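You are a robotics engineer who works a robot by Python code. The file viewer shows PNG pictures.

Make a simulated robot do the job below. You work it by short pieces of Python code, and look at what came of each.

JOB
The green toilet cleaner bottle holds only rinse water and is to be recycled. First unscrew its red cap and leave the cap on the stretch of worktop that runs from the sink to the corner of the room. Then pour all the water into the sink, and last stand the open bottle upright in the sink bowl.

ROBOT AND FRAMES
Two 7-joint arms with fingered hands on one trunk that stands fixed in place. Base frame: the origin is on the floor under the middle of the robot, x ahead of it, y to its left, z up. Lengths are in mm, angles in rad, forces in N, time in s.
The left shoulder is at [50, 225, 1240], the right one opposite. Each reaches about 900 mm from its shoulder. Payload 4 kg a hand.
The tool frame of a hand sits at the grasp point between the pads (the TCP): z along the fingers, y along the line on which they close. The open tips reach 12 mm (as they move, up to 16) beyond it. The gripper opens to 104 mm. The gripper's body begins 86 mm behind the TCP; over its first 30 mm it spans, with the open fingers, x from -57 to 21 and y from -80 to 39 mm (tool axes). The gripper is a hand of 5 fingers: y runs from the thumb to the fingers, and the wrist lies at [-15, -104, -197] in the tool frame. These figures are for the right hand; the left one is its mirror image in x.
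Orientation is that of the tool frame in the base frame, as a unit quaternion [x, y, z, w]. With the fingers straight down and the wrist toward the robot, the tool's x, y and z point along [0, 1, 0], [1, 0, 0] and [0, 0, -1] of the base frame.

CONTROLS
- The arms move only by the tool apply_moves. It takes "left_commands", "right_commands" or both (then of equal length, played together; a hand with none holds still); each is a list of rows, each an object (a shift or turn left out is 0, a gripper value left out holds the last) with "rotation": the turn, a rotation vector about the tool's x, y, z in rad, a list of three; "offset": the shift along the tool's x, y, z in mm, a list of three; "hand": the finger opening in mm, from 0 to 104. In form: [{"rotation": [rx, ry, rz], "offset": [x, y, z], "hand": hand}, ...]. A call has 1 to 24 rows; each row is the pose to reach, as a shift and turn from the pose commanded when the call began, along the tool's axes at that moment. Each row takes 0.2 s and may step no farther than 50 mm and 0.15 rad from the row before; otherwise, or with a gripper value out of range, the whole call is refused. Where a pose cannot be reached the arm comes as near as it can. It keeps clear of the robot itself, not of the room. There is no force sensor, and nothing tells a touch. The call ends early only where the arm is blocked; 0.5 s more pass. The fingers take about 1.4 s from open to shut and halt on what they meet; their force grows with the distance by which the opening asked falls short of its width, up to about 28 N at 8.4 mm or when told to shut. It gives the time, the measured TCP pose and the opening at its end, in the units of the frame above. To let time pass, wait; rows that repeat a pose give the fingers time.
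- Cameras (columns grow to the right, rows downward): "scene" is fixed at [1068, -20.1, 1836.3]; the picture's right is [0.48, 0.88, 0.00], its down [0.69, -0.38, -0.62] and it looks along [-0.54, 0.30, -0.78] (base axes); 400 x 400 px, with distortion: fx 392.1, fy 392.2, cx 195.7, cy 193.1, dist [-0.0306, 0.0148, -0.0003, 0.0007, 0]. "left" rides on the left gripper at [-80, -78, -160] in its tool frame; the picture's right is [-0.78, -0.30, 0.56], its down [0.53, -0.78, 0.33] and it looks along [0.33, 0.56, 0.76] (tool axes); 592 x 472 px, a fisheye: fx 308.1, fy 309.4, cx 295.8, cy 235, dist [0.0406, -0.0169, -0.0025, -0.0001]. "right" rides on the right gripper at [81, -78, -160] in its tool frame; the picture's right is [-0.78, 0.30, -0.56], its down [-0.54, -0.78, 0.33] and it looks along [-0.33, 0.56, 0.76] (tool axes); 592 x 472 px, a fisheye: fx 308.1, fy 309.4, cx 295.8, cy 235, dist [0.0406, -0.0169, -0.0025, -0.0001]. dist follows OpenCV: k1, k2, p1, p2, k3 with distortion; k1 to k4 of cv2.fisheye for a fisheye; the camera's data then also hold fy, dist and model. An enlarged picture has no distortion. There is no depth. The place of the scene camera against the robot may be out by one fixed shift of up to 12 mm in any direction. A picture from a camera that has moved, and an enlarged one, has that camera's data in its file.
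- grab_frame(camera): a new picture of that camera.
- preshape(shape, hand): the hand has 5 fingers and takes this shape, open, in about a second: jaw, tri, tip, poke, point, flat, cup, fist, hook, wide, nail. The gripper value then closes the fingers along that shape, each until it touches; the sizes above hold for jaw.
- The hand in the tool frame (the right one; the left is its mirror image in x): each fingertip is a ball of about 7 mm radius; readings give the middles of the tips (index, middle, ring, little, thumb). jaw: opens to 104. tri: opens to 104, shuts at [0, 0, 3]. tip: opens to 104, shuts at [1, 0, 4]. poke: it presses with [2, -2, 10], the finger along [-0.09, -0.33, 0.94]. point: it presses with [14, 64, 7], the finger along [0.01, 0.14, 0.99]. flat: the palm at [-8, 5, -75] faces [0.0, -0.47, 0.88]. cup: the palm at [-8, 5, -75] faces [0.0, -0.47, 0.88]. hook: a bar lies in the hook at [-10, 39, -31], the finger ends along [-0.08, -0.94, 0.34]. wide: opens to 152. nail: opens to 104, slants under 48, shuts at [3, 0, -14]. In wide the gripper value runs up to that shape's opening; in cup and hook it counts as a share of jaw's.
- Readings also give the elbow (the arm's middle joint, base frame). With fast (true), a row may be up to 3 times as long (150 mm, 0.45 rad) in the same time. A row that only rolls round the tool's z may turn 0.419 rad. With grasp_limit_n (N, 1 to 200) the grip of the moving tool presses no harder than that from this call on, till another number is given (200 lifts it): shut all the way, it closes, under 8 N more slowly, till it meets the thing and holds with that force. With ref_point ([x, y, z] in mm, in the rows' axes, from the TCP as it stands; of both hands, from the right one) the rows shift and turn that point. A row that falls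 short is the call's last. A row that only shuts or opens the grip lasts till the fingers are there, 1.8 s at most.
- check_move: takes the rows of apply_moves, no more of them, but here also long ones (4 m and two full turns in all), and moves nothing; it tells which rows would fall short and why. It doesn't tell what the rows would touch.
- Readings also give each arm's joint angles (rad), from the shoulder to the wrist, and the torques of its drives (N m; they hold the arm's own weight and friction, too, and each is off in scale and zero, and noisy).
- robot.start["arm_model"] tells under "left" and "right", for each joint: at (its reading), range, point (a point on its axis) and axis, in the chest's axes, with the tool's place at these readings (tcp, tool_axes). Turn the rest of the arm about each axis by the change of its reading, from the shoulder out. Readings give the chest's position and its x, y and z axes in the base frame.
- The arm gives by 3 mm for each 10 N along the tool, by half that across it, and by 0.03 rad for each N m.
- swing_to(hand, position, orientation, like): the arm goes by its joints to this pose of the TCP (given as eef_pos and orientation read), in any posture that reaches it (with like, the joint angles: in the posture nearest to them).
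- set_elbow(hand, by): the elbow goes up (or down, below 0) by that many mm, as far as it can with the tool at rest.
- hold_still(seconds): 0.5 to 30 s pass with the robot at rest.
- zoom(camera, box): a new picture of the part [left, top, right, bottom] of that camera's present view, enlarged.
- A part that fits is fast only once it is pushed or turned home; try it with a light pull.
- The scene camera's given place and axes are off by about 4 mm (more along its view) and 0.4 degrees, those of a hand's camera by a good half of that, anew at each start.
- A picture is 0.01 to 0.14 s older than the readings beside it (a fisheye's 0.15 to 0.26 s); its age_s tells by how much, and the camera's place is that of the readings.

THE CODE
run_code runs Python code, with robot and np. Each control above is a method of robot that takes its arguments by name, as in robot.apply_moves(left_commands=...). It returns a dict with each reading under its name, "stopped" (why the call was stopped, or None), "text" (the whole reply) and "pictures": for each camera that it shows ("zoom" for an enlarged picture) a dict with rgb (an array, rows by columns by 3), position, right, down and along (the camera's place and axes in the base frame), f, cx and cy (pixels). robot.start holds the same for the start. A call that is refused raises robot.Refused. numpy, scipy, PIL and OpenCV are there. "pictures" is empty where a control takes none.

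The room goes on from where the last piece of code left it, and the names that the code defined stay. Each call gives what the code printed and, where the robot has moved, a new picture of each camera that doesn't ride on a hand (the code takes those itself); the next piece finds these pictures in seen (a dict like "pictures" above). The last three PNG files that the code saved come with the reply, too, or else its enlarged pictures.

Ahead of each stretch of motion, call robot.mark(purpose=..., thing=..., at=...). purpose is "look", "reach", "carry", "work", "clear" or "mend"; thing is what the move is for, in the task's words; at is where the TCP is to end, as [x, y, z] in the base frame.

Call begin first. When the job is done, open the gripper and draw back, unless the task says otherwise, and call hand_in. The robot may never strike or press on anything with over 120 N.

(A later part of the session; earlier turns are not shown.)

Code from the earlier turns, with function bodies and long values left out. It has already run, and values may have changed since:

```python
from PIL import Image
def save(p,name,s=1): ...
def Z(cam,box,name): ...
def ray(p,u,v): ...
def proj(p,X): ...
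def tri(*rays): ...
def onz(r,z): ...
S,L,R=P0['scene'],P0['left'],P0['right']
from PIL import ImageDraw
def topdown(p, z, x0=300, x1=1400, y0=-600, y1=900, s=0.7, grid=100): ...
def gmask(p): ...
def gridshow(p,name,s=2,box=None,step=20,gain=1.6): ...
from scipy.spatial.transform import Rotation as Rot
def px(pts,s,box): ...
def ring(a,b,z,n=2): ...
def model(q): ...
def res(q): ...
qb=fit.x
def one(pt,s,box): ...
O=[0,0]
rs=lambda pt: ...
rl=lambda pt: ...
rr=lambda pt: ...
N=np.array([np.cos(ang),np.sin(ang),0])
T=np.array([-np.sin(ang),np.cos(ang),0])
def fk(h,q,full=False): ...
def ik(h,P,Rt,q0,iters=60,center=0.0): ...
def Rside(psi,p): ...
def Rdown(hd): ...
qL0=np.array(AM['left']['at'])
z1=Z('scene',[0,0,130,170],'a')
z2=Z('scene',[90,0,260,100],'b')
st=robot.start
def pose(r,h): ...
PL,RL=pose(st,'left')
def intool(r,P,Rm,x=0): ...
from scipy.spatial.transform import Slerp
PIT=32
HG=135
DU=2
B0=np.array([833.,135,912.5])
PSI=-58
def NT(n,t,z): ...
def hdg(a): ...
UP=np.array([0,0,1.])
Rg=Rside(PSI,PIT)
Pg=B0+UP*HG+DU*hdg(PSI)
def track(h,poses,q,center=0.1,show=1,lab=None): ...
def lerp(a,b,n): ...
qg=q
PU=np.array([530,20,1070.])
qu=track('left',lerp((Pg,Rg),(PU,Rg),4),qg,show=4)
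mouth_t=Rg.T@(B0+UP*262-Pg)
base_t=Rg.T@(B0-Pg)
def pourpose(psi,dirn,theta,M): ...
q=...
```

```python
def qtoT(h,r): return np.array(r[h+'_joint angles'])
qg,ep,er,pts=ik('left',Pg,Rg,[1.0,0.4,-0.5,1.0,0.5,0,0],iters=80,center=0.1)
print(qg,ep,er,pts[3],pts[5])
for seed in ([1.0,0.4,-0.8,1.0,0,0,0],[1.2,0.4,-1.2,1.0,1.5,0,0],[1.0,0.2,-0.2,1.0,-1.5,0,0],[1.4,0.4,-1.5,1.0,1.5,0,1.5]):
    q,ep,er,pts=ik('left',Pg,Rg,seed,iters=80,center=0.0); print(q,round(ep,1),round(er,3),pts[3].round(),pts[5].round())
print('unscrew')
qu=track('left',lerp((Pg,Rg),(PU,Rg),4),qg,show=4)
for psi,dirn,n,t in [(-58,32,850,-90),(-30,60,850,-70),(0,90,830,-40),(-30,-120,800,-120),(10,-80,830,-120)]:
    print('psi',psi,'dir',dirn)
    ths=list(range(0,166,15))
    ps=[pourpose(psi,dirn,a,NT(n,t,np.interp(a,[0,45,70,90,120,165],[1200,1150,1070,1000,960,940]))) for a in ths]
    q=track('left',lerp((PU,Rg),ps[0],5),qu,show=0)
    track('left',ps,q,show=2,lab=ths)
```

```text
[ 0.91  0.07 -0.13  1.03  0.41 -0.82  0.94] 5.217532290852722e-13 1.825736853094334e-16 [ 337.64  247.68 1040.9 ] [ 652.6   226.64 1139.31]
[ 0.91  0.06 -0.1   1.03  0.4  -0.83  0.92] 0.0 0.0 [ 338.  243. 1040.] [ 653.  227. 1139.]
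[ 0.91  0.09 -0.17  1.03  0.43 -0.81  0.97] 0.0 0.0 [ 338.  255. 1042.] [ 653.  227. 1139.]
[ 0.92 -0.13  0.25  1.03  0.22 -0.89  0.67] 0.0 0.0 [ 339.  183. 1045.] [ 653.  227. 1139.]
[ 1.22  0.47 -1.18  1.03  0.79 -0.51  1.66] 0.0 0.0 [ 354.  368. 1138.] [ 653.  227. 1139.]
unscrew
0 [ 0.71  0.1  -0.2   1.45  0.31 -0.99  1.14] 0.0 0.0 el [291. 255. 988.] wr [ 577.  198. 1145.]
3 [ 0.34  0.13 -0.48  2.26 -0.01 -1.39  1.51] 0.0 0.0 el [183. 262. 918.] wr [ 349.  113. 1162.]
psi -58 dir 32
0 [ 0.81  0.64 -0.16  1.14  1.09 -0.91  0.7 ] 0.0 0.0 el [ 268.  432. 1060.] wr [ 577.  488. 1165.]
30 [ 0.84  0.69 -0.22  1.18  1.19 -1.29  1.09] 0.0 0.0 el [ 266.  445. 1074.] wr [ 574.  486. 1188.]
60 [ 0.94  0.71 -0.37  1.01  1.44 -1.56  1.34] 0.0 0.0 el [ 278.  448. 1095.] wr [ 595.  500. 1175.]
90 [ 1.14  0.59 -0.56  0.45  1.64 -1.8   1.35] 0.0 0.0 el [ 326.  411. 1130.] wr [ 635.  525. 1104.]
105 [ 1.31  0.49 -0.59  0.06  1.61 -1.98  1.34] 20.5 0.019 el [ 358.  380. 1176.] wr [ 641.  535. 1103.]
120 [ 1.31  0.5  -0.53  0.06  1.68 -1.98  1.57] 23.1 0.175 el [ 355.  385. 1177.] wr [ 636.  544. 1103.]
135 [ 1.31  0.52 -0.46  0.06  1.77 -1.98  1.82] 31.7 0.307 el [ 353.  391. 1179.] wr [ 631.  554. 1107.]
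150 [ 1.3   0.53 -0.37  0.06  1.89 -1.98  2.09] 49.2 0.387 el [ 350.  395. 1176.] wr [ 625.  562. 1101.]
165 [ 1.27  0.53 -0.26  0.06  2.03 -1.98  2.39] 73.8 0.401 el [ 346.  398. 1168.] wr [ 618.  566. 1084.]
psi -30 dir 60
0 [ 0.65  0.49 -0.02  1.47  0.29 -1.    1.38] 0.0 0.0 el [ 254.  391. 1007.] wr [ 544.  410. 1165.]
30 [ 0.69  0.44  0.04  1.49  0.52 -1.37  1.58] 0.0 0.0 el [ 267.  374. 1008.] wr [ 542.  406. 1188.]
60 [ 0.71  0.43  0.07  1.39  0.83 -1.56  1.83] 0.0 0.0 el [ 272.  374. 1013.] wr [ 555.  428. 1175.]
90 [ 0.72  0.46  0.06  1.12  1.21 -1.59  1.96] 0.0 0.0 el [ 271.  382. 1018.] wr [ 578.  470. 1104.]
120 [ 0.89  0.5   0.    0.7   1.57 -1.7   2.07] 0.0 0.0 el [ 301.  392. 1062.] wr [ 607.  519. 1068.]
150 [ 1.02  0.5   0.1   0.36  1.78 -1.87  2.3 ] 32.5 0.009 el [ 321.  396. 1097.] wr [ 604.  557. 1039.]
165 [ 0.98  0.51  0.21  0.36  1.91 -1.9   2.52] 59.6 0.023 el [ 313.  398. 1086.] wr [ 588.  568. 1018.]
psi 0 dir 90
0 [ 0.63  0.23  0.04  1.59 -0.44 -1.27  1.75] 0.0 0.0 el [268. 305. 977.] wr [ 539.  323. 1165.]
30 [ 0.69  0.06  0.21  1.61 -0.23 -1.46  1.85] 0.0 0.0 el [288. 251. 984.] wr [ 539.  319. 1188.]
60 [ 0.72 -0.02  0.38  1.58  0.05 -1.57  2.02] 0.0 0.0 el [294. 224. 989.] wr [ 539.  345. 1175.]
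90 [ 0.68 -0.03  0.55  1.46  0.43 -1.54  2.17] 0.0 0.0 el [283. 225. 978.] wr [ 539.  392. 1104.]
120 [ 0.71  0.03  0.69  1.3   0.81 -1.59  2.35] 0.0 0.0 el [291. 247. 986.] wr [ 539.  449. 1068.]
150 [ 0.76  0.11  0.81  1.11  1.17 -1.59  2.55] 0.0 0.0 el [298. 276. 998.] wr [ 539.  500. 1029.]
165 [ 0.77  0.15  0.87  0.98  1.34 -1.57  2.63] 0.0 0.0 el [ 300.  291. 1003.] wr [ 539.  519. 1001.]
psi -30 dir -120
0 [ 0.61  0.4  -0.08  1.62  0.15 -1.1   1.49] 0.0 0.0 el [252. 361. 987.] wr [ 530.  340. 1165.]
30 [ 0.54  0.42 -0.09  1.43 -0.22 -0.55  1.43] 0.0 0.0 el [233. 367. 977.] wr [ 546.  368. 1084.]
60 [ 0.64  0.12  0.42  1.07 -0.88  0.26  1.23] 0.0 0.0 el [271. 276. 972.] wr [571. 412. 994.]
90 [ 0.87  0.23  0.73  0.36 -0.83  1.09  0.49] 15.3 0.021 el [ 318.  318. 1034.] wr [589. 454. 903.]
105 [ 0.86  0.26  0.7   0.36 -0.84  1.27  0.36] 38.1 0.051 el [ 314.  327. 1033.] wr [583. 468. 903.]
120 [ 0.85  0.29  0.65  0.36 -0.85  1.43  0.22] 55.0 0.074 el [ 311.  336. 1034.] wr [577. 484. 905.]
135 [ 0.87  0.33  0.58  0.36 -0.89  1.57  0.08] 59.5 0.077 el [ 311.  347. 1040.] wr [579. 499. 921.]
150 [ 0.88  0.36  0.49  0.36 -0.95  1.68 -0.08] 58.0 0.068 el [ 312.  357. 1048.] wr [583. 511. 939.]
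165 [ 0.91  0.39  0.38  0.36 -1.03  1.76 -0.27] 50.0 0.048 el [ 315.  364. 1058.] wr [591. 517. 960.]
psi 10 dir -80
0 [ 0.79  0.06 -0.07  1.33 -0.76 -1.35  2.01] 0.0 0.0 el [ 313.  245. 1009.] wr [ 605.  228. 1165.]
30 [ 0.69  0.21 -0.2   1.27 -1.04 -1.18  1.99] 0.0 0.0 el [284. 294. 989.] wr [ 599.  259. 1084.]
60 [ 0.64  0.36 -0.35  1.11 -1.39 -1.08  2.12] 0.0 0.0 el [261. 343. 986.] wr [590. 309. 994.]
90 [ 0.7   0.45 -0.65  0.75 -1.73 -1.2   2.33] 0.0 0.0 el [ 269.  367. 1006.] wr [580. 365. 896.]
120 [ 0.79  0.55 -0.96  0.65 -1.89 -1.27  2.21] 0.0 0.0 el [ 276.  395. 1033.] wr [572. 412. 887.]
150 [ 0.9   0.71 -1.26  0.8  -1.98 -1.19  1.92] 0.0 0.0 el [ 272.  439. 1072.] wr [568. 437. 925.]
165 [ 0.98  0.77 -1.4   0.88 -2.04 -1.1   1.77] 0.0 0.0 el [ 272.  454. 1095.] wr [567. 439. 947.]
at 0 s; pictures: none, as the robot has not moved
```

```python
PIT=36; HG=140; DU=2
Rg=Rside(PSI,PIT); Pg=B0+UP*HG+DU*hdg(PSI)
mouth_t=Rg.T@(B0+UP*262-Pg); base_t=Rg.T@(B0-Pg)
Ppre=Pg-130*Rg[:,2]
qpre,ep,er,pts=ik('left',Ppre,Rg,[0.9,0.4,-0.7,1.3,0.6,-0.7,1.3],iters=80,center=0.0)
print(Ppre,qpre,ep,er,pts[3],pts[5])
for t in np.linspace(0,1,11):
    q=qL0+(qpre-qL0)*t; P,Rm,pts,_=fk('left',q,True)
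    print(round(t,1),P.round(),Rm[:,2],'el',pts[3].round(),'wr',pts[5].round(),'N,T',round(P@N),round(P@T))
def dist_top(X):
    # distance of points to the worktop with the bowl cut out
    X=np.atleast_2d(X); n=X@N; t=X@T; z=X[:,2]
    ins=np.minimum.reduce([n-701,1076-n,t+215,246-t])
    dz=np.maximum(z-917,0)
    d=np.where(ins>0,np.minimum(np.hypot(np.maximum(ins,0),dz),z-749),np.hypot(np.maximum(575-n,0),dz))
    return d
for psi in (-58,-40,-20,0):
  for n,t in [(820,-110),(850,-100),(800,-60),(880,-110)]:
    Rm=Rside(psi,PIT); P=NT(n,t,749)-Rm@base_t
    q,ep,er,pts=ik('left',P,Rm,[0.8,0.3,-0.1,1.1,0.3,-0.9,1.2],iters=60,center=0.1)
    fa=pts[3]+np.linspace(0,1,20)[:,None]*(pts[5]-pts[3])
    box=np.array([[x,y,z] for x in(-21,57) for y in (-80,39) for z in (-86,-116)]+[[58,74,-20],[10,-68,0]])@Rm.T+P
    print(psi,n,t,q,round(ep),'el',pts[3].round(),'wr NT',round(pts[5]@N),round(pts[5]@T),round(pts[5][2]),'clear',dist_top(fa).min().round(),dist_top(box).min().round())
```

```text
[ 778.33  222.49 1128.91] [ 1.03  0.58 -0.6   1.34  0.79 -0.94  1.29] 8.585542644858206e-07 2.6953505948327173e-09 [ 313.97  408.67 1100.43] [ 600.48  310.02 1232.73]
0.0 [ 386.  361. 1322.] [ 0. -0. -1.] el [  42.  531. 1410.] wr [ 284.  335. 1519.] N,T 522 86
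0.1 [ 416.  404. 1321.] [ 0.12 -0.16 -0.98] el [  39.  553. 1362.] wr [ 293.  399. 1507.] N,T 570 105
0.2 [ 447.  444. 1309.] [ 0.23 -0.28 -0.93] el [  46.  568. 1312.] wr [ 306.  455. 1482.] N,T 618 121
0.3 [ 481.  475. 1286.] [ 0.32 -0.39 -0.86] el [  61.  575. 1264.] wr [ 326.  498. 1446.] N,T 664 128
0.4 [ 520.  492. 1255.] [ 0.39 -0.47 -0.79] el [  85.  573. 1218.] wr [ 355.  526. 1403.] N,T 705 121
0.5 [ 563.  493. 1220.] [ 0.43 -0.53 -0.73] el [ 116.  564. 1177.] wr [ 392.  536. 1357.] N,T 742 97
0.6 [ 610.  474. 1186.] [ 0.46 -0.58 -0.67] el [ 153.  546. 1144.] wr [ 435.  525. 1315.] N,T 770 55
0.7 [ 659.  435. 1157.] [ 0.47 -0.62 -0.63] el [ 193.  521. 1119.] wr [ 481.  496. 1279.] N,T 789 -3
0.8 [ 705.  379. 1136.] [ 0.46 -0.65 -0.6 ] el [ 235.  489. 1103.] wr [ 527.  448. 1253.] N,T 797 -76
0.9 [ 746.  307. 1127.] [ 0.45 -0.67 -0.59] el [ 276.  452. 1097.] wr [ 568.  385. 1237.] N,T 791 -159
1.0 [ 778.  222. 1129.] [ 0.43 -0.69 -0.59] el [ 314.  409. 1100.] wr [ 600.  310. 1233.] N,T 771 -247
-58 820 -110 [ 0.6   0.49 -0.13  1.01  1.1  -0.67  0.44] 0 el [241. 389. 996.] wr NT 721 60 993 clear 76.0 42.0
-58 850 -100 [ 0.71  0.48 -0.11  0.81  1.19 -0.68  0.26] 0 el [ 269.  385. 1017.] wr NT 751 70 993 clear 80.0 72.0
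-58 800 -60 [ 0.46  0.57 -0.06  1.16  1.15 -0.7   0.45] 0 el [198. 413. 984.] wr NT 701 110 993 clear 72.0 22.0
-58 880 -110 [ 0.9   0.42 -0.07  0.49  1.26 -0.67  0.02] 0 el [ 313.  368. 1058.] wr NT 781 60 993 clear 90.0 102.0
-40 820 -110 [ 0.49  0.4  -0.07  1.22  0.42 -0.63  1.12] 0 el [221. 359. 965.] wr NT 673 20 993 clear 66.0 7.0
-40 850 -100 [ 0.58  0.42 -0.09  1.07  0.52 -0.58  1.02] 0 el [241. 366. 982.] wr NT 703 30 993 clear 71.0 37.0
-40 800 -60 [ 0.36  0.47 -0.    1.37  0.5  -0.66  1.09] 0 el [178. 382. 954.] wr NT 653 70 993 clear 65.0 0.0
-40 880 -110 [ 0.71  0.41 -0.13  0.87  0.6  -0.51  0.92] 0 el [ 274.  361. 1007.] wr NT 733 20 993 clear 77.0 67.0
-20 820 -110 [ 0.48  0.21  0.01  1.29 -0.25 -0.77  1.64] 0 el [225. 298. 945.] wr NT 637 -38 993 clear 64.0 0.0
-20 850 -100 [ 0.55  0.23  0.03  1.17 -0.21 -0.71  1.6 ] 0 el [244. 306. 960.] wr NT 667 -28 993 clear 65.0 10.0
-20 800 -60 [ 0.35  0.27  0.06  1.45 -0.15 -0.8   1.58] 0 el [184. 318. 930.] wr NT 617 12 993 clear 65.0 0.0
-20 880 -110 [ 0.66  0.22  0.03  0.99 -0.23 -0.63  1.6 ] 0 el [275. 303. 983.] wr NT 697 -38 993 clear 72.0 40.0
0 820 -110 [ 0.55  0.06  0.01  1.21 -0.74 -0.96  2.06] 0 el [249. 246. 952.] wr NT 624 -105 993 clear 68.0 0.0
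0 850 -100 [ 0.62  0.08  0.06  1.09 -0.74 -0.89  2.05] 0 el [268. 253. 967.] wr NT 654 -95 993 clear 69.0 0.0
0 800 -60 [ 0.42  0.1   0.07  1.4  -0.65 -0.98  1.96] 0 el [209. 261. 930.] wr NT 604 -55 993 clear 68.0 0.0
0 880 -110 [ 0.73  0.08  0.08  0.89 -0.8  -0.82  2.1 ] 0 el [298. 254. 994.] wr NT 684 -105 993 clear 76.0 30.0
at 0 s; pictures: none, as the robot has not moved
```

```python
def show(r,hs=('left','right')):
    print('t',r['time_s'],'stopped',r['stopped'])
    for h in hs:
        print(h,r[h+'_eef_pos'],np.array(r[h+'_orientation']).round(3).tolist(),'grip',r[h+'_grip_width'],'q',np.array(r[h+'_joint angles']),'el',r[h+'_elbow'])
robot.mark(purpose='reach',thing='green toilet cleaner bottle',at=Pg.round().tolist())
r=robot.swing_to(hand='left',position=Ppre.tolist(),orientation=Rot.from_matrix(Rg).as_quat().tolist(),like=qpre.tolist())
print(r['text']); last=r
def cam(c): return robot.grab_frame(camera=c)['pictures'][c]
def overlay(p,pts,name,s=2,gain=1.4,col=(255,255,0)):
    im=Image.fromarray(np.clip(p['rgb']*gain,0,255).astype(np.uint8)).resize((int(p['rgb'].shape[1]*s),int(p['rgb'].shape[0]*s)),Image.BICUBIC); d=ImageDraw.Draw(im)
    for u,v in proj(p,pts): d.point((s*(u+.5),s*(v+.5)),fill=col)
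    im.save(name)
L1=cam('left'); overlay(L1,np.vstack(model(qb)),'a.png')
```

```text
time_s: 3.4
left_eef_pos: [779.3, 221.5, 1128.9]
left_orientation: [0.431, 0.78, -0.22, 0.397]
left_grip_width: 103.6
left_shape: jaw
left_fingertips: [[-6.6, 57.7, 2.9], [11.9, 59.0, 4.4], [28.0, 60.5, 0.4], [42.9, 57.0, -19.0], [-0.1, -58.5, 2.0]]
left_joint angles: [1.086, 0.641, -0.733, 1.342, 0.846, -0.887, 1.36]
left_joint torques: [19.9, 4.18, 6.56, 4.12, -0.1, 1.16, -0.13]
left_elbow: [313.0, 424.1, 1117.8]
right_eef_pos: [462.0, -0.6, 1346.4]
right_orientation: [0.557, 0.831, 0.0, -0.001]
right_grip_width: 103.7
right_shape: jaw
right_fingertips: [[5.9, 58.3, 3.0], [-10.4, 59.5, 3.5], [-28.5, 59.5, -0.1], [-42.9, 57.7, -18.6], [0.5, -58.5, 1.9]]
right_joint angles: [2.131, 0.436, -1.319, 1.719, 1.628, -1.583, 0.967]
right_joint torques: [14.15, 0.57, 4.12, -3.48, -0.69, 0.36, -0.21]
right_elbow: [324.5, -354.2, 1417.7]
chest position: [-0.1, 0.8, 1240.0]
chest axes: [[1.0, 0.0001, 0.0001], [-0.0001, 1.0, -0.0001], [-0.0001, 0.0001, 1.0]]
at 3 s; pictures: scene, a.png
```

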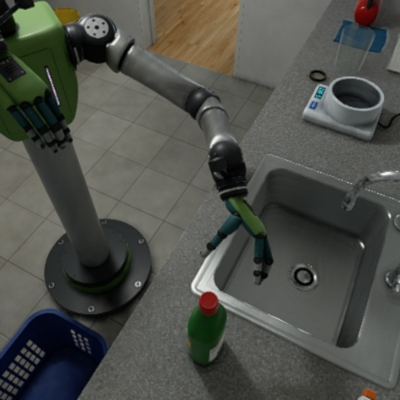

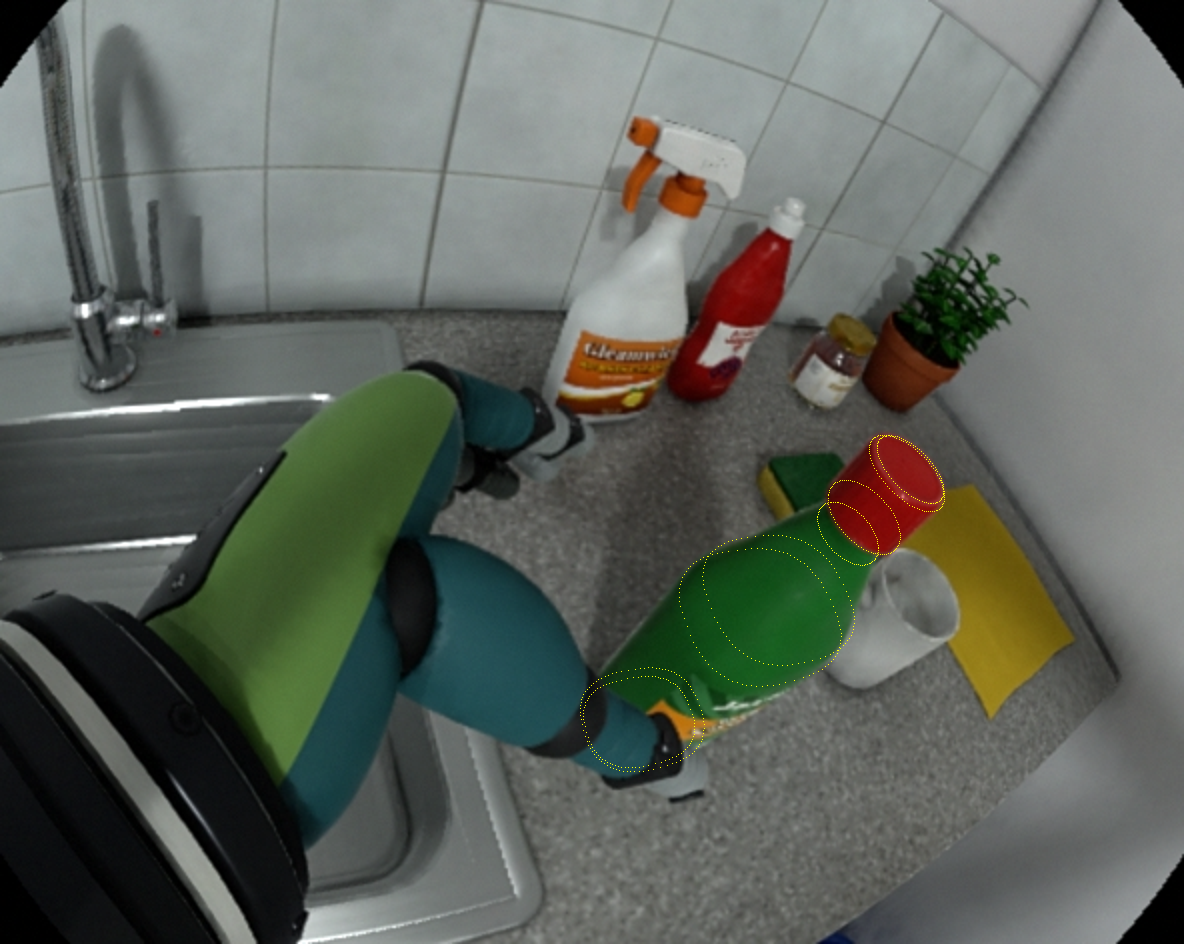

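```python
CMD={'left':(Ppre.copy(),Rg.copy()),'right':pose(last,'right')}
def mkrows(h,poses,hands=None):
    P0_,R0_=CMD[h]; rows=[]
    for i,(P,Rm) in enumerate(poses):
        row={'offset':(R0_.T@(P-P0_)).round(3).tolist(),'rotation':Rot.from_matrix(R0_.T@Rm).as_rotvec().round(5).tolist()}
        if hands is not None and hands[i] is not None: row['hand']=float(hands[i])
        rows.append(row)
    return rows
def steps(h,poses):
    a=[CMD[h]]+list(poses)
    return max(np.linalg.norm(a[i+1][0]-a[i][0]) for i in range(len(poses))),max(np.linalg.norm(Rot.from_matrix(a[i][1].T@a[i+1][1]).as_rotvec()) for i in range(len(poses)))
def go(left=None,right=None,lh=None,rh=None,check=False,**kw):
    global last
    args={}
    if left is not None: args['left_commands']=mkrows('left',left,lh)
    if right is not None: args['right_commands']=mkrows('right',right,rh)
    if check: return robot.check_move(**args)['text']
    r=robot.apply_moves(**args,**kw); last=r
    for h,ps in (('left',left),('right',right)):
        if ps is not None:
            CMD[h]=(ps[-1][0].copy(),ps[-1][1].copy())
            P,Rm=pose(r,h)
            print(h,'err',(P-CMD[h][0]).round(1),Rot.from_matrix(Rm@CMD[h][1].T).as_rotvec().round(3).tolist())
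    show(r,[h for h,ps in (('left',left),('right',right)) if ps is not None])
    if r['stopped']: print(r['text'])
    return r
def ease(n):
    t=np.linspace(0,1,n+1)[1:]; return .5-.5*np.cos(np.pi*t)
def lerpe(a,b,n):
    s=Slerp([0,1],Rot.from_matrix([a[1],b[1]]))
    return [(a[0]+(b[0]-a[0])*t,s(min(t,1)).as_matrix()) for t in ease(n)]
ps=lerpe(CMD['left'],(Pg,Rg),7)
print(steps('left',ps)); print(go(left=ps,check=True))
r=go(left=ps+[ps[-1]],lh=[104]*7+[0])
print(r['left_fingertips'])
L2=cam('left'); overlay(L2,np.vstack(model(qb)),'a.png')
z=Z('scene',[160,250,270,380],'b')
```

```text
(np.float64(28.927721414320914), np.float64(8.434177345693479e-17))
every row is in reach
left fingertips at the last pose, as now bent (base frame): [[886.0, 159.0, 1056.0], [882.0, 167.0, 1041.0], [876.0, 179.0, 1030.0], [861.0, 198.0, 1029.0], [785.0, 101.0, 1051.0]]
left err [ 0.4 -1.   0. ] [-0.0, 0.001, 0.002]
t 7.5 stopped None
left [834.5, 132.3, 1052.5] [0.431, 0.78, -0.22, 0.397] grip 58.2 q [ 1.09  0.36 -0.79  1.02  0.68 -0.71  1.37] el [352.3, 335.5, 1100.7]
[[-5.0, 39.0, 4.2], [11.2, 39.2, 4.2], [28.2, 38.4, -0.1], [42.2, 35.0, -11.1], [-0.6, -37.6, 2.9]]
b (400, 400, 3) {'position': array([1068. ,  -20.1, 1836.3]), 'right': array([0.48, 0.88, 0.  ]), 'down': array([ 0.69, -0.38, -0.62]), 'along': array([-0.54,  0.3 , -0.78]), 'f': 1195.0, 'cx': 140.8, 'cy': -173.7, 'age_s': 0.108}
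at 7 s; pictures: scene, a.png, b.png
```

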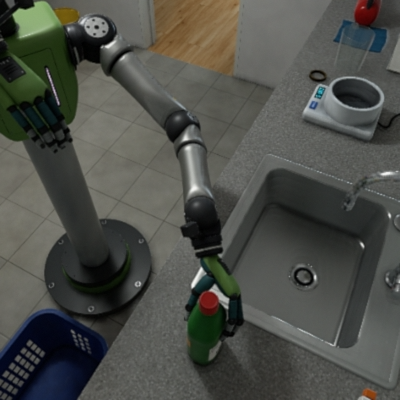

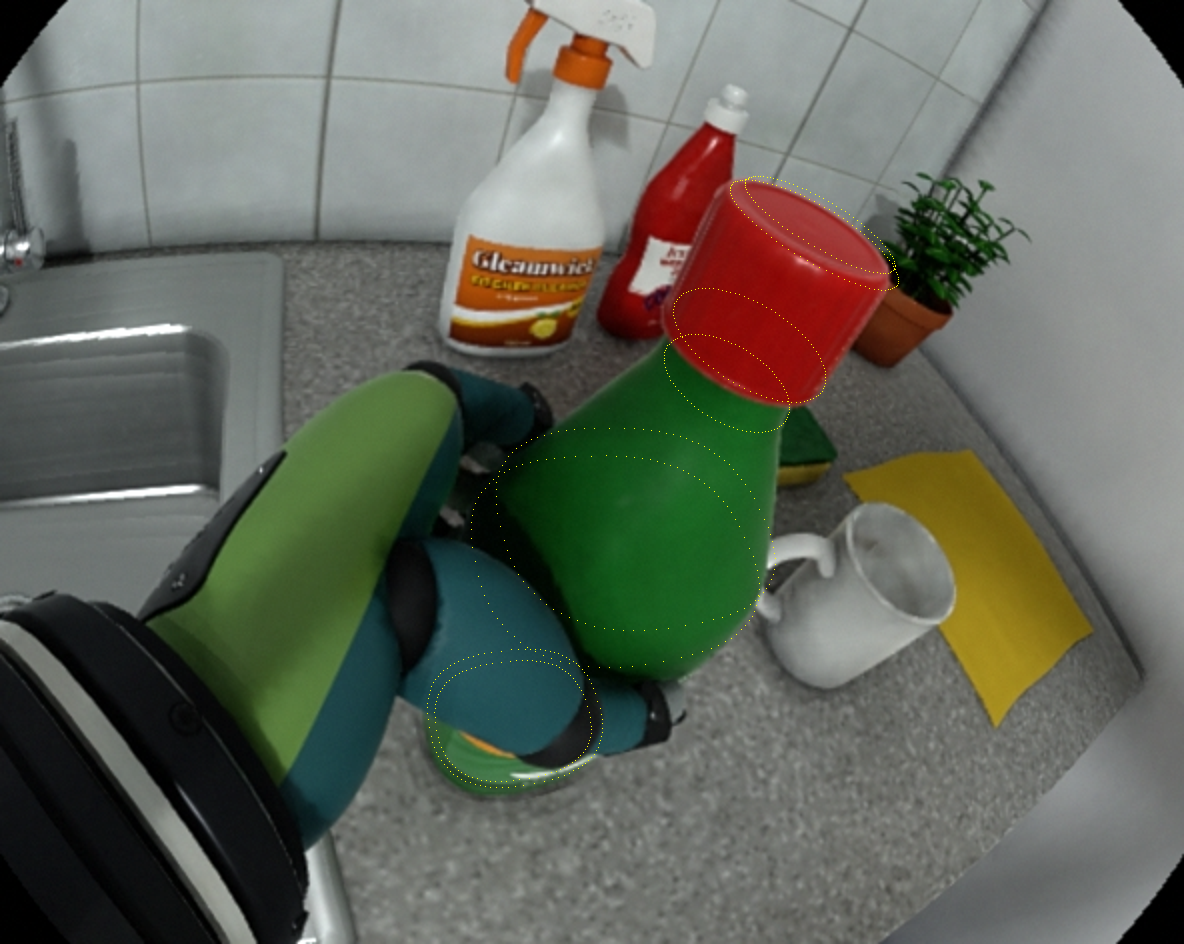

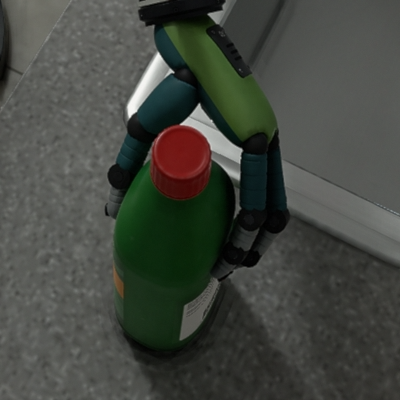

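```python
za=Z('scene',[165,185,245,265],'a'); gridshow(za,'a.png',2)
Pc=L2['position']; R1=cam('right'); uv=proj(R1,Pc)[0]; print(uv,Pc)
zb=Z('right',[int(uv[0])-70,max(0,int(uv[1])-70),int(uv[0])+70,max(0,int(uv[1])-70)+140],'b'); gridshow(zb,'b.png',2)
print(proj(za,Pc),proj(zb,Pc))
print(last['left_joint torques'])
```

```text
a (400, 400, 3) {'position': array([1068. ,  -20.1, 1836.3]), 'right': array([0.48, 0.88, 0.  ]), 'down': array([ 0.69, -0.38, -0.62]), 'along': array([-0.54,  0.3 , -0.78]), 'f': 1959.1, 'cx': 153.5, 'cy': 40.2, 'age_s': 0.108}
[277.53 114.27] [ 724.6  162.5 1210.6]
b (592, 592, 3) {'position': array([ 358.7,   43.6, 1506.6]), 'right': array([ 0.57, -0.6 ,  0.56]), 'down': array([-0.51, -0.79, -0.33]), 'along': array([ 0.64, -0.1 , -0.76]), 'f': 1069.5, 'cx': 373.9, 'cy': 769.5, 'age_s': 0.209}
[[141.56 261.01]] [[307.41 331.89]]
[22.53, 2.03, 5.19, 5.16, -0.15, 1.08, -0.13]
at 7 s; pictures: a.png, b.png
```

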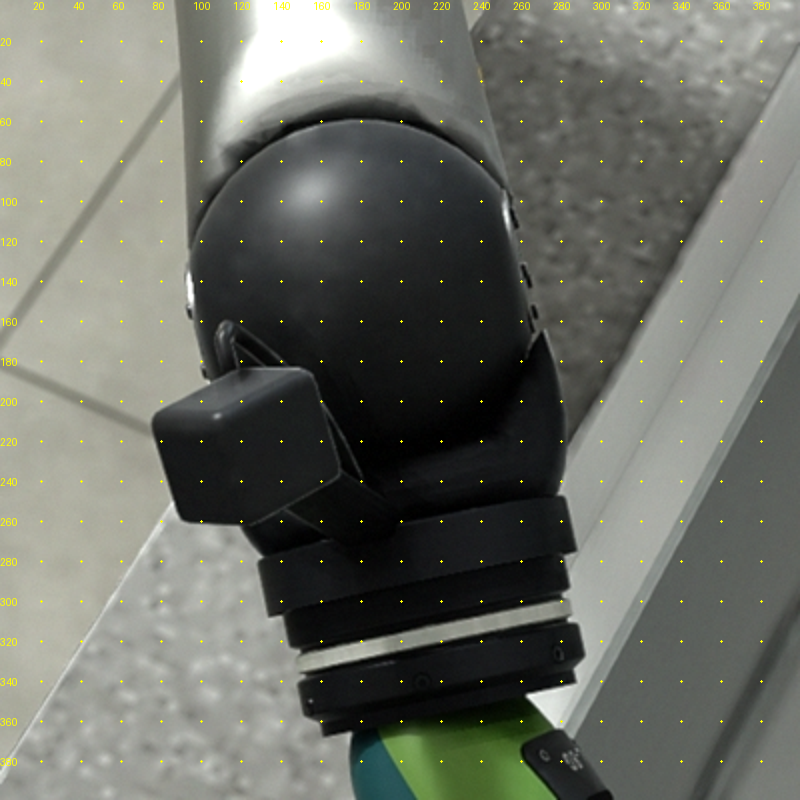

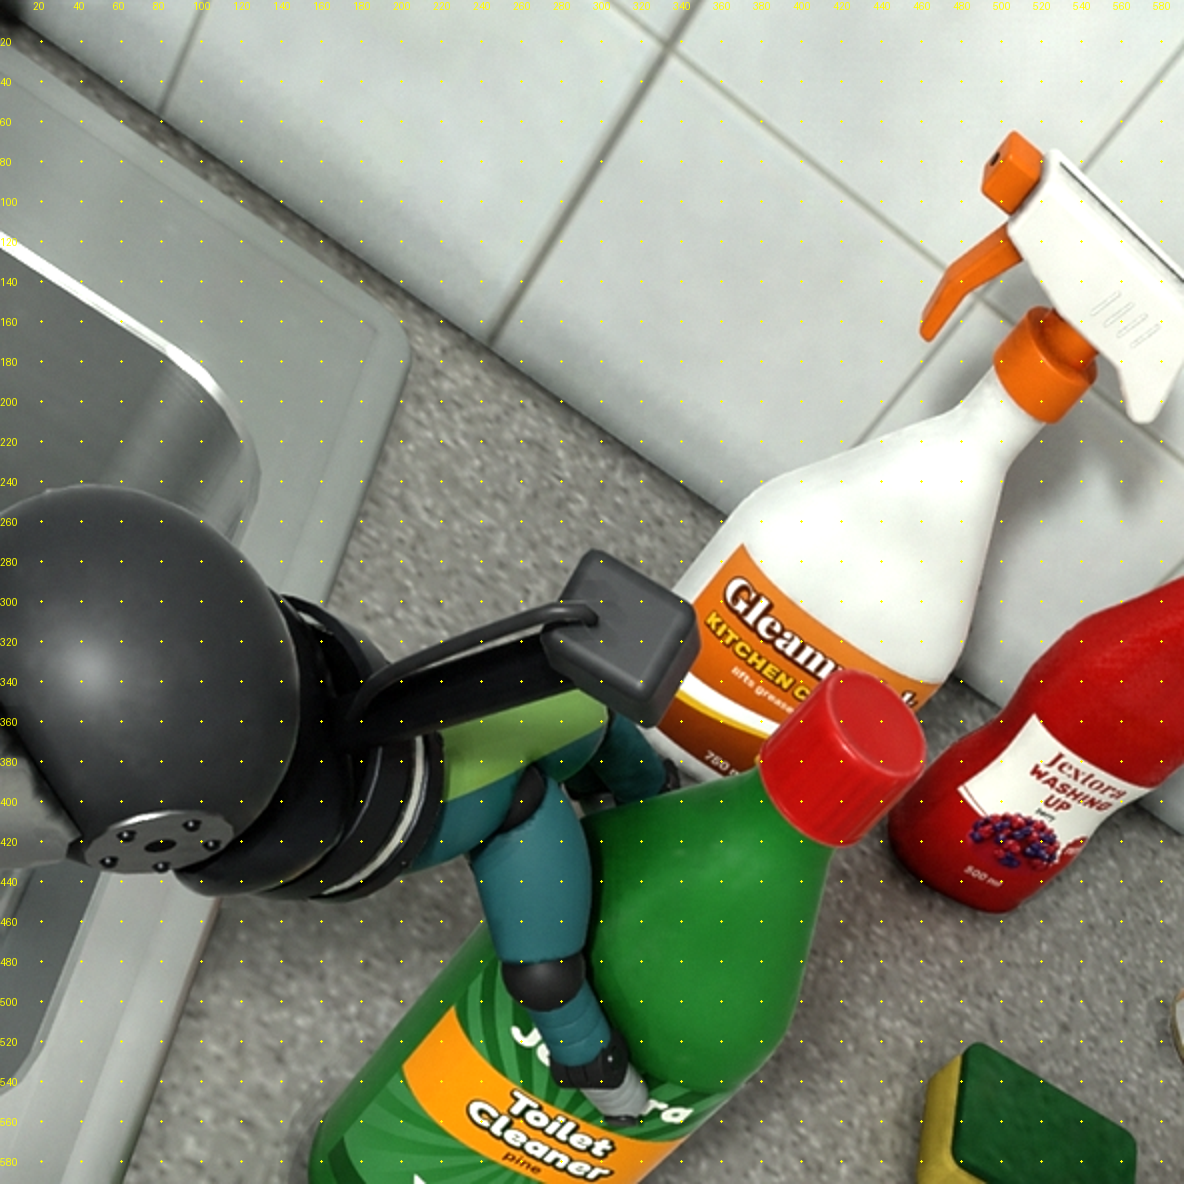

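```python
AX=np.array([530.,20,0]); ZB=925
hov=(AX+UP*(ZB+255+65),Rdown(-75))
ps=lerp(CMD['right'],hov,4)+[(AX+UP*(ZB+255),Rdown(a)) for a in range(-75,151,15)]
print(len(ps)); 
try: print(go(right=ps,check=True))
except Exception as e: print(e)
PU=AX+UP*(ZB+HG)+DU*hdg(PSI)
print(go(left=lerp(CMD['left'],(PU,Rg),5),check=True))
zc0=Z('left',[310,70,460,220],'a'); gridshow(zc0,'a.png',2)
```

```text
20
every row is in reach
right fingertips at the last pose, as now bent (base frame): [[477.0, 44.0, 1178.0], [485.0, 59.0, 1177.0], [493.0, 74.0, 1181.0], [502.0, 86.0, 1200.0], [581.0, -9.0, 1179.0]]
every row is in reach
left fingertips at the last pose, as now bent (base frame): [[567.0, 34.0, 1067.0], [563.0, 42.0, 1054.0], [555.0, 52.0, 1042.0], [543.0, 66.0, 1038.0], [501.0, -4.0, 1064.0]]
a (592, 592, 3) {'position': array([ 724.6,  162.5, 1210.6]), 'right': array([ 0.23, -0.93,  0.3 ]), 'down': array([-0.68, -0.37, -0.63]), 'along': array([ 0.69, -0.06, -0.72]), 'f': 984.4, 'cx': -45.5, 'cy': 638.7, 'age_s': 0.182}
at 7 s; pictures: scene, a.png
```

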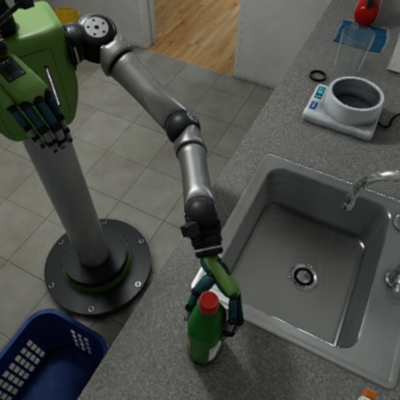

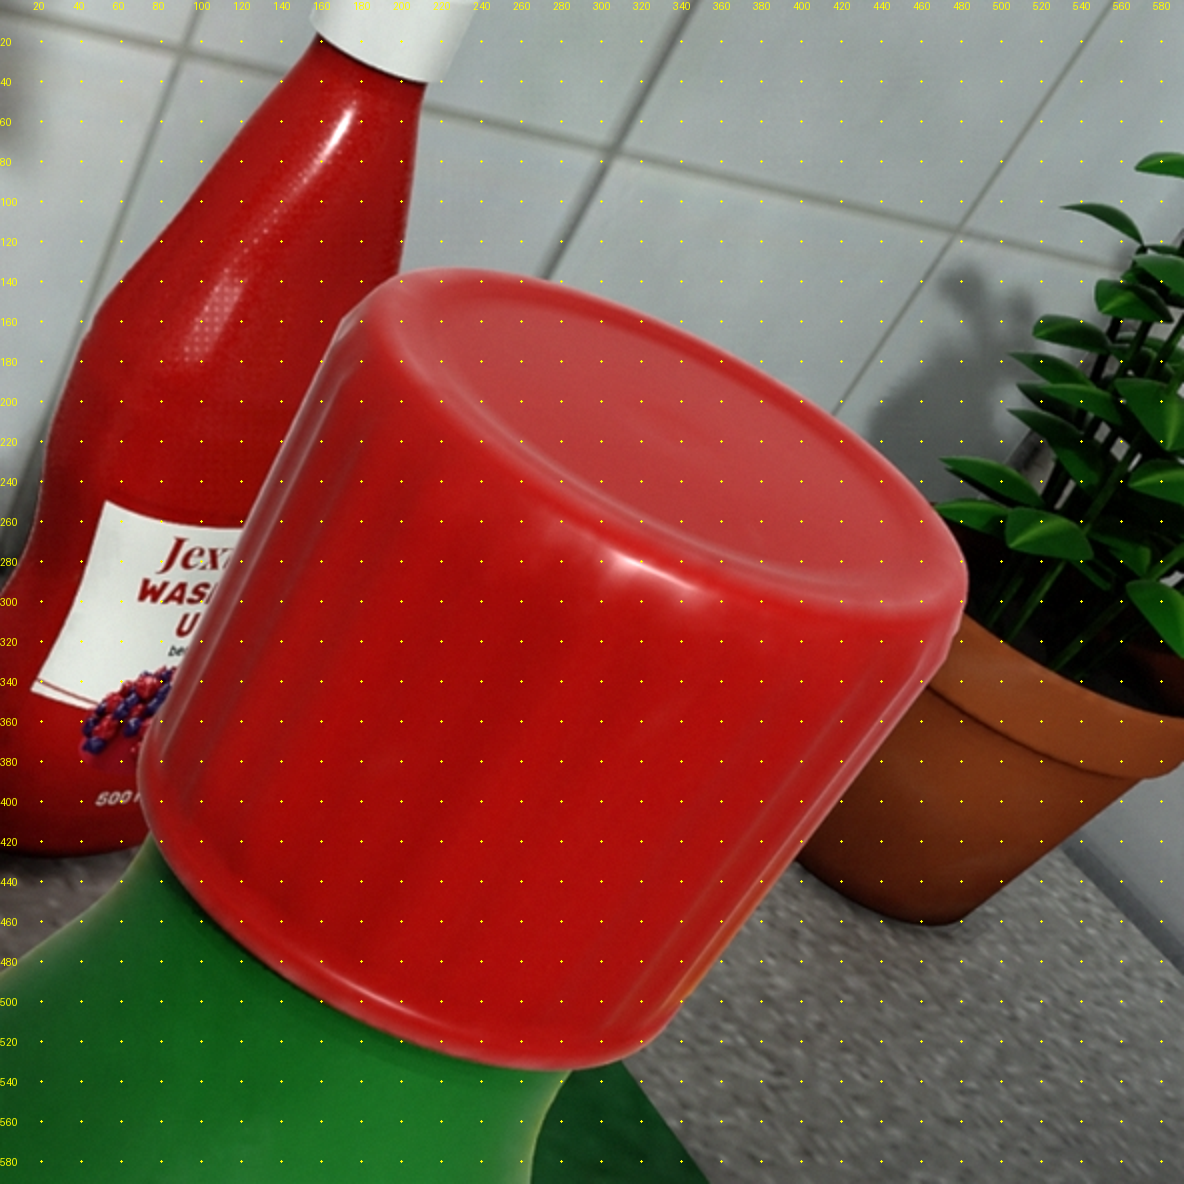

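```python
robot.mark(purpose='reach',thing='red cap',at=hov[0].round().tolist())
r=robot.preshape(shape='tri',hand='right'); print(r['right_fingertips'],r['right_grip_width'])
robot.mark(purpose='carry',thing='green toilet cleaner bottle',at=PU.round().tolist())
n=22
Pa=CMD['left'][0]
lp=[]
for i in range(1,n+1):
    s=np.clip((i-2)/(n-2),0,1); s=.5-.5*np.cos(np.pi*s)
    up=35*(.5-.5*np.cos(np.pi*min(i/5,1)))
    w=np.clip((s-.6)/.4,0,1); w=w*w*(3-2*w)
    P=Pa+(PU-Pa)*s; P[2]=(Pa[2]+up)*(1-w)+PU[2]*w
    lp.append((P,Rg))
rp=lerpe(CMD['right'],hov,n)
print(steps('left',lp),steps('right',rp)); print(go(left=lp,right=rp,check=True))
r=go(left=lp,right=rp,rh=list(np.linspace(102,66,n)))
print(r['left_fingertips'],r['right_fingertips'],r['left_joint torques'])
L3=cam('left'); R3=cam('right'); save(L3,'a.png',2); save(R3,'b.png',2)
```

```text
[[8.7, 58.0, 3.1], [-8.6, 58.9, 3.8], [-24.3, -7.3, -52.3], [-36.1, -8.5, -57.5], [0.5, -58.5, 1.9]] 101.9
(np.float64(25.349383294901944), np.float64(8.434177345693479e-17)) (np.float64(8.81040348634927), np.float64(0.12088212765482534))
every row is in reach
left fingertips at the last pose, as now bent (base frame): [[568.0, 33.0, 1068.0], [563.0, 42.0, 1054.0], [555.0, 52.0, 1042.0], [542.0, 66.0, 1037.0], [501.0, -4.0, 1064.0]]
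right fingertips at the last pose, as now bent (base frame): [[554.0, -33.0, 1243.0], [537.0, -39.0, 1242.0], [504.0, 21.0, 1298.0], [493.0, 20.0, 1303.0], [515.0, 77.0, 1244.0]]
left err [ 0.8 -0.4 -0.3] [-0.0, 0.001, 0.002]
right err [0.  1.4 1.1] [0.0, -0.0, -0.003]
t 13.3 stopped None
left [531.9, 17.9, 1064.7] [0.431, 0.78, -0.22, 0.397] grip 55.5 q [ 0.7   0.51 -0.88  2.24  0.14 -1.43  2.01] el [264.2, 379.7, 1009.0]
right [530.0, 21.4, 1246.1] [0.992, 0.129, 0.0, 0.0] grip 65.8 q [ 2.2  -0.09 -1.88  1.15  1.84 -2.02  2.34] el [333.5, -174.3, 1439.0]
[[-5.4, 37.8, 3.5], [11.2, 39.2, 4.2], [28.1, 38.5, 0.3], [43.2, 34.1, -11.8], [0.1, -37.2, 3.8]] [[7.7, 40.3, 3.9], [-9.5, 39.8, 4.7], [-25.6, -8.1, -55.3], [-37.0, -8.6, -62.0], [-0.6, -39.5, 2.8]] [14.58, 1.54, 6.35, 4.63, -0.94, 1.05, -0.14]
at 13 s; pictures: scene, a.png, b.png
```

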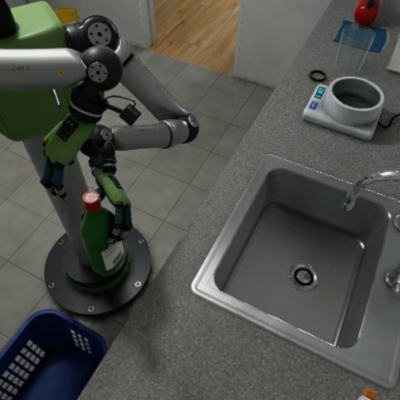

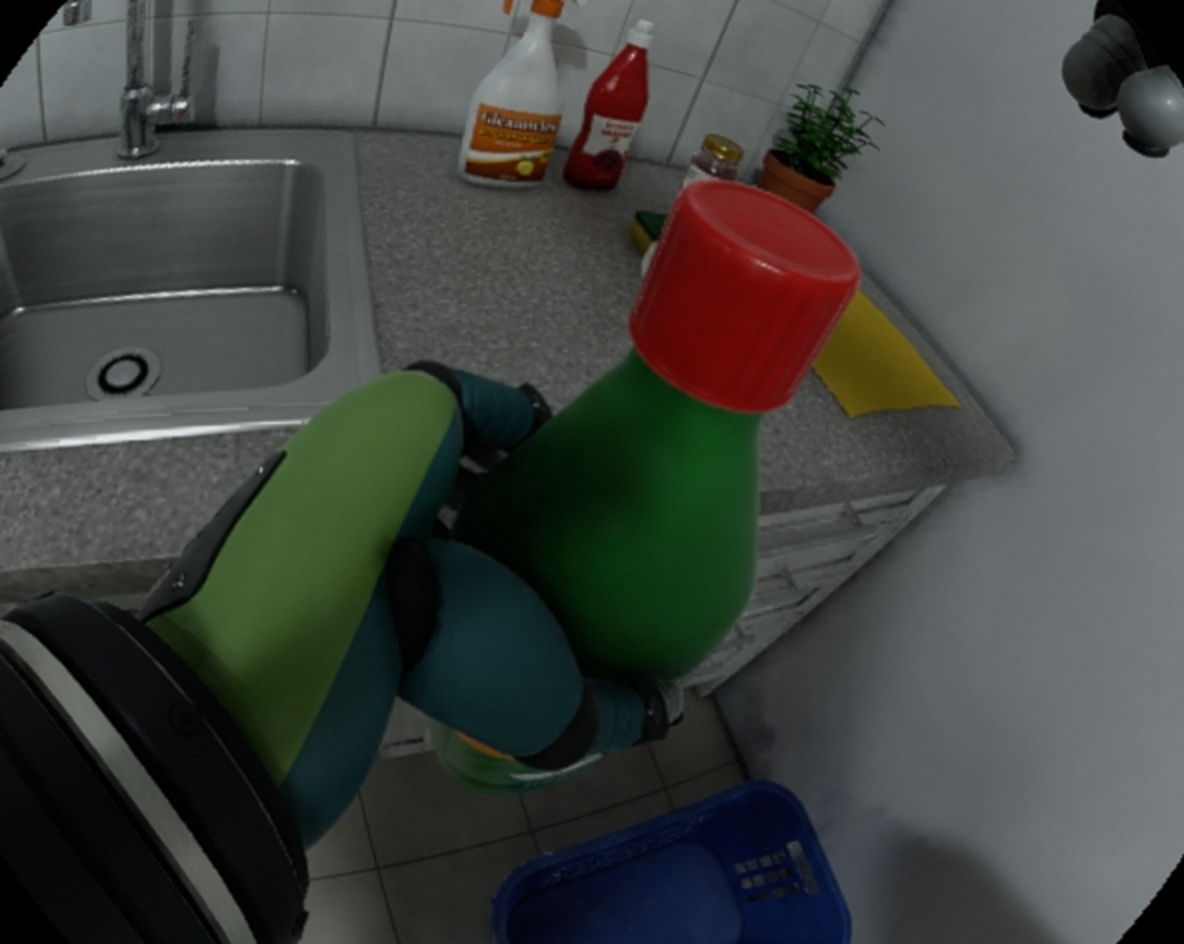

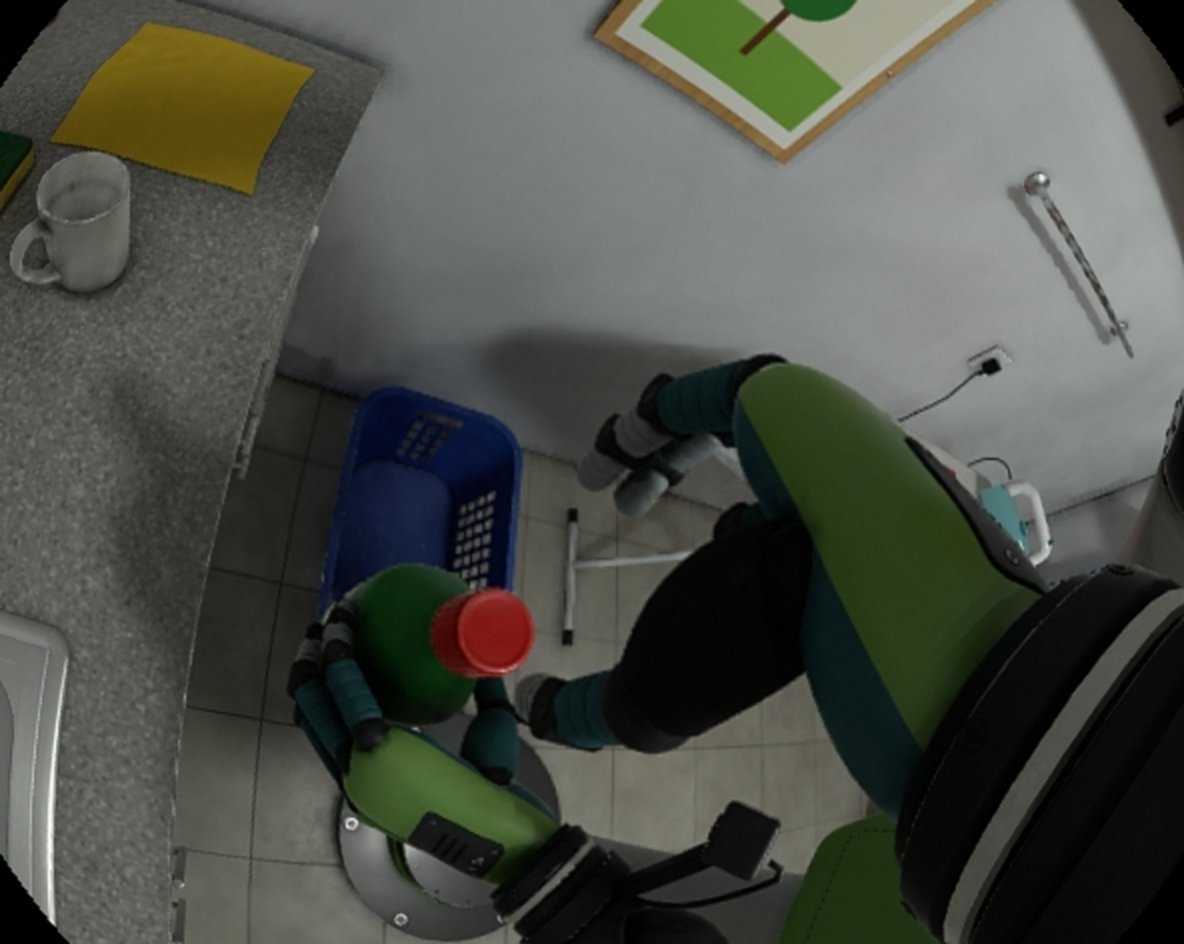

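```python
ya=Z('scene',[65,185,145,285],'a'); gridshow(ya,'a.png',2.5,gain=1.8)
yb=Z('left',[205,70,445,410],'b'); gridshow(yb,'b.png',2,gain=1.8)
yc=Z('right',[155,265,285,375],'c'); gridshow(yc,'c.png',2,gain=1.8)
```

```text
a (400, 400, 3) {'position': array([1068. ,  -20.1, 1836.3]), 'right': array([0.48, 0.88, 0.  ]), 'down': array([ 0.69, -0.38, -0.62]), 'along': array([-0.54,  0.3 , -0.78]), 'f': 1560.3, 'cx': 562.4, 'cy': 32.3, 'age_s': 0.132}
b (592, 592, 3) {'position': array([ 421.5,   47.2, 1223.2]), 'right': array([ 0.23, -0.93,  0.3 ]), 'down': array([-0.68, -0.37, -0.63]), 'along': array([ 0.69, -0.06, -0.72]), 'f': 449.0, 'cx': 240.1, 'cy': 285.1, 'age_s': 0.173}
c (592, 592, 3) {'position': array([ 587.2,  115.8, 1407. ]), 'right': array([-0.68, -0.49,  0.56]), 'down': array([-0.72,  0.61, -0.33]), 'along': array([-0.18, -0.62, -0.76]), 'f': 1213.4, 'cx': 634.7, 'cy': -77.5, 'age_s': 0.2}
at 13 s; pictures: a.png, b.png, c.png
```

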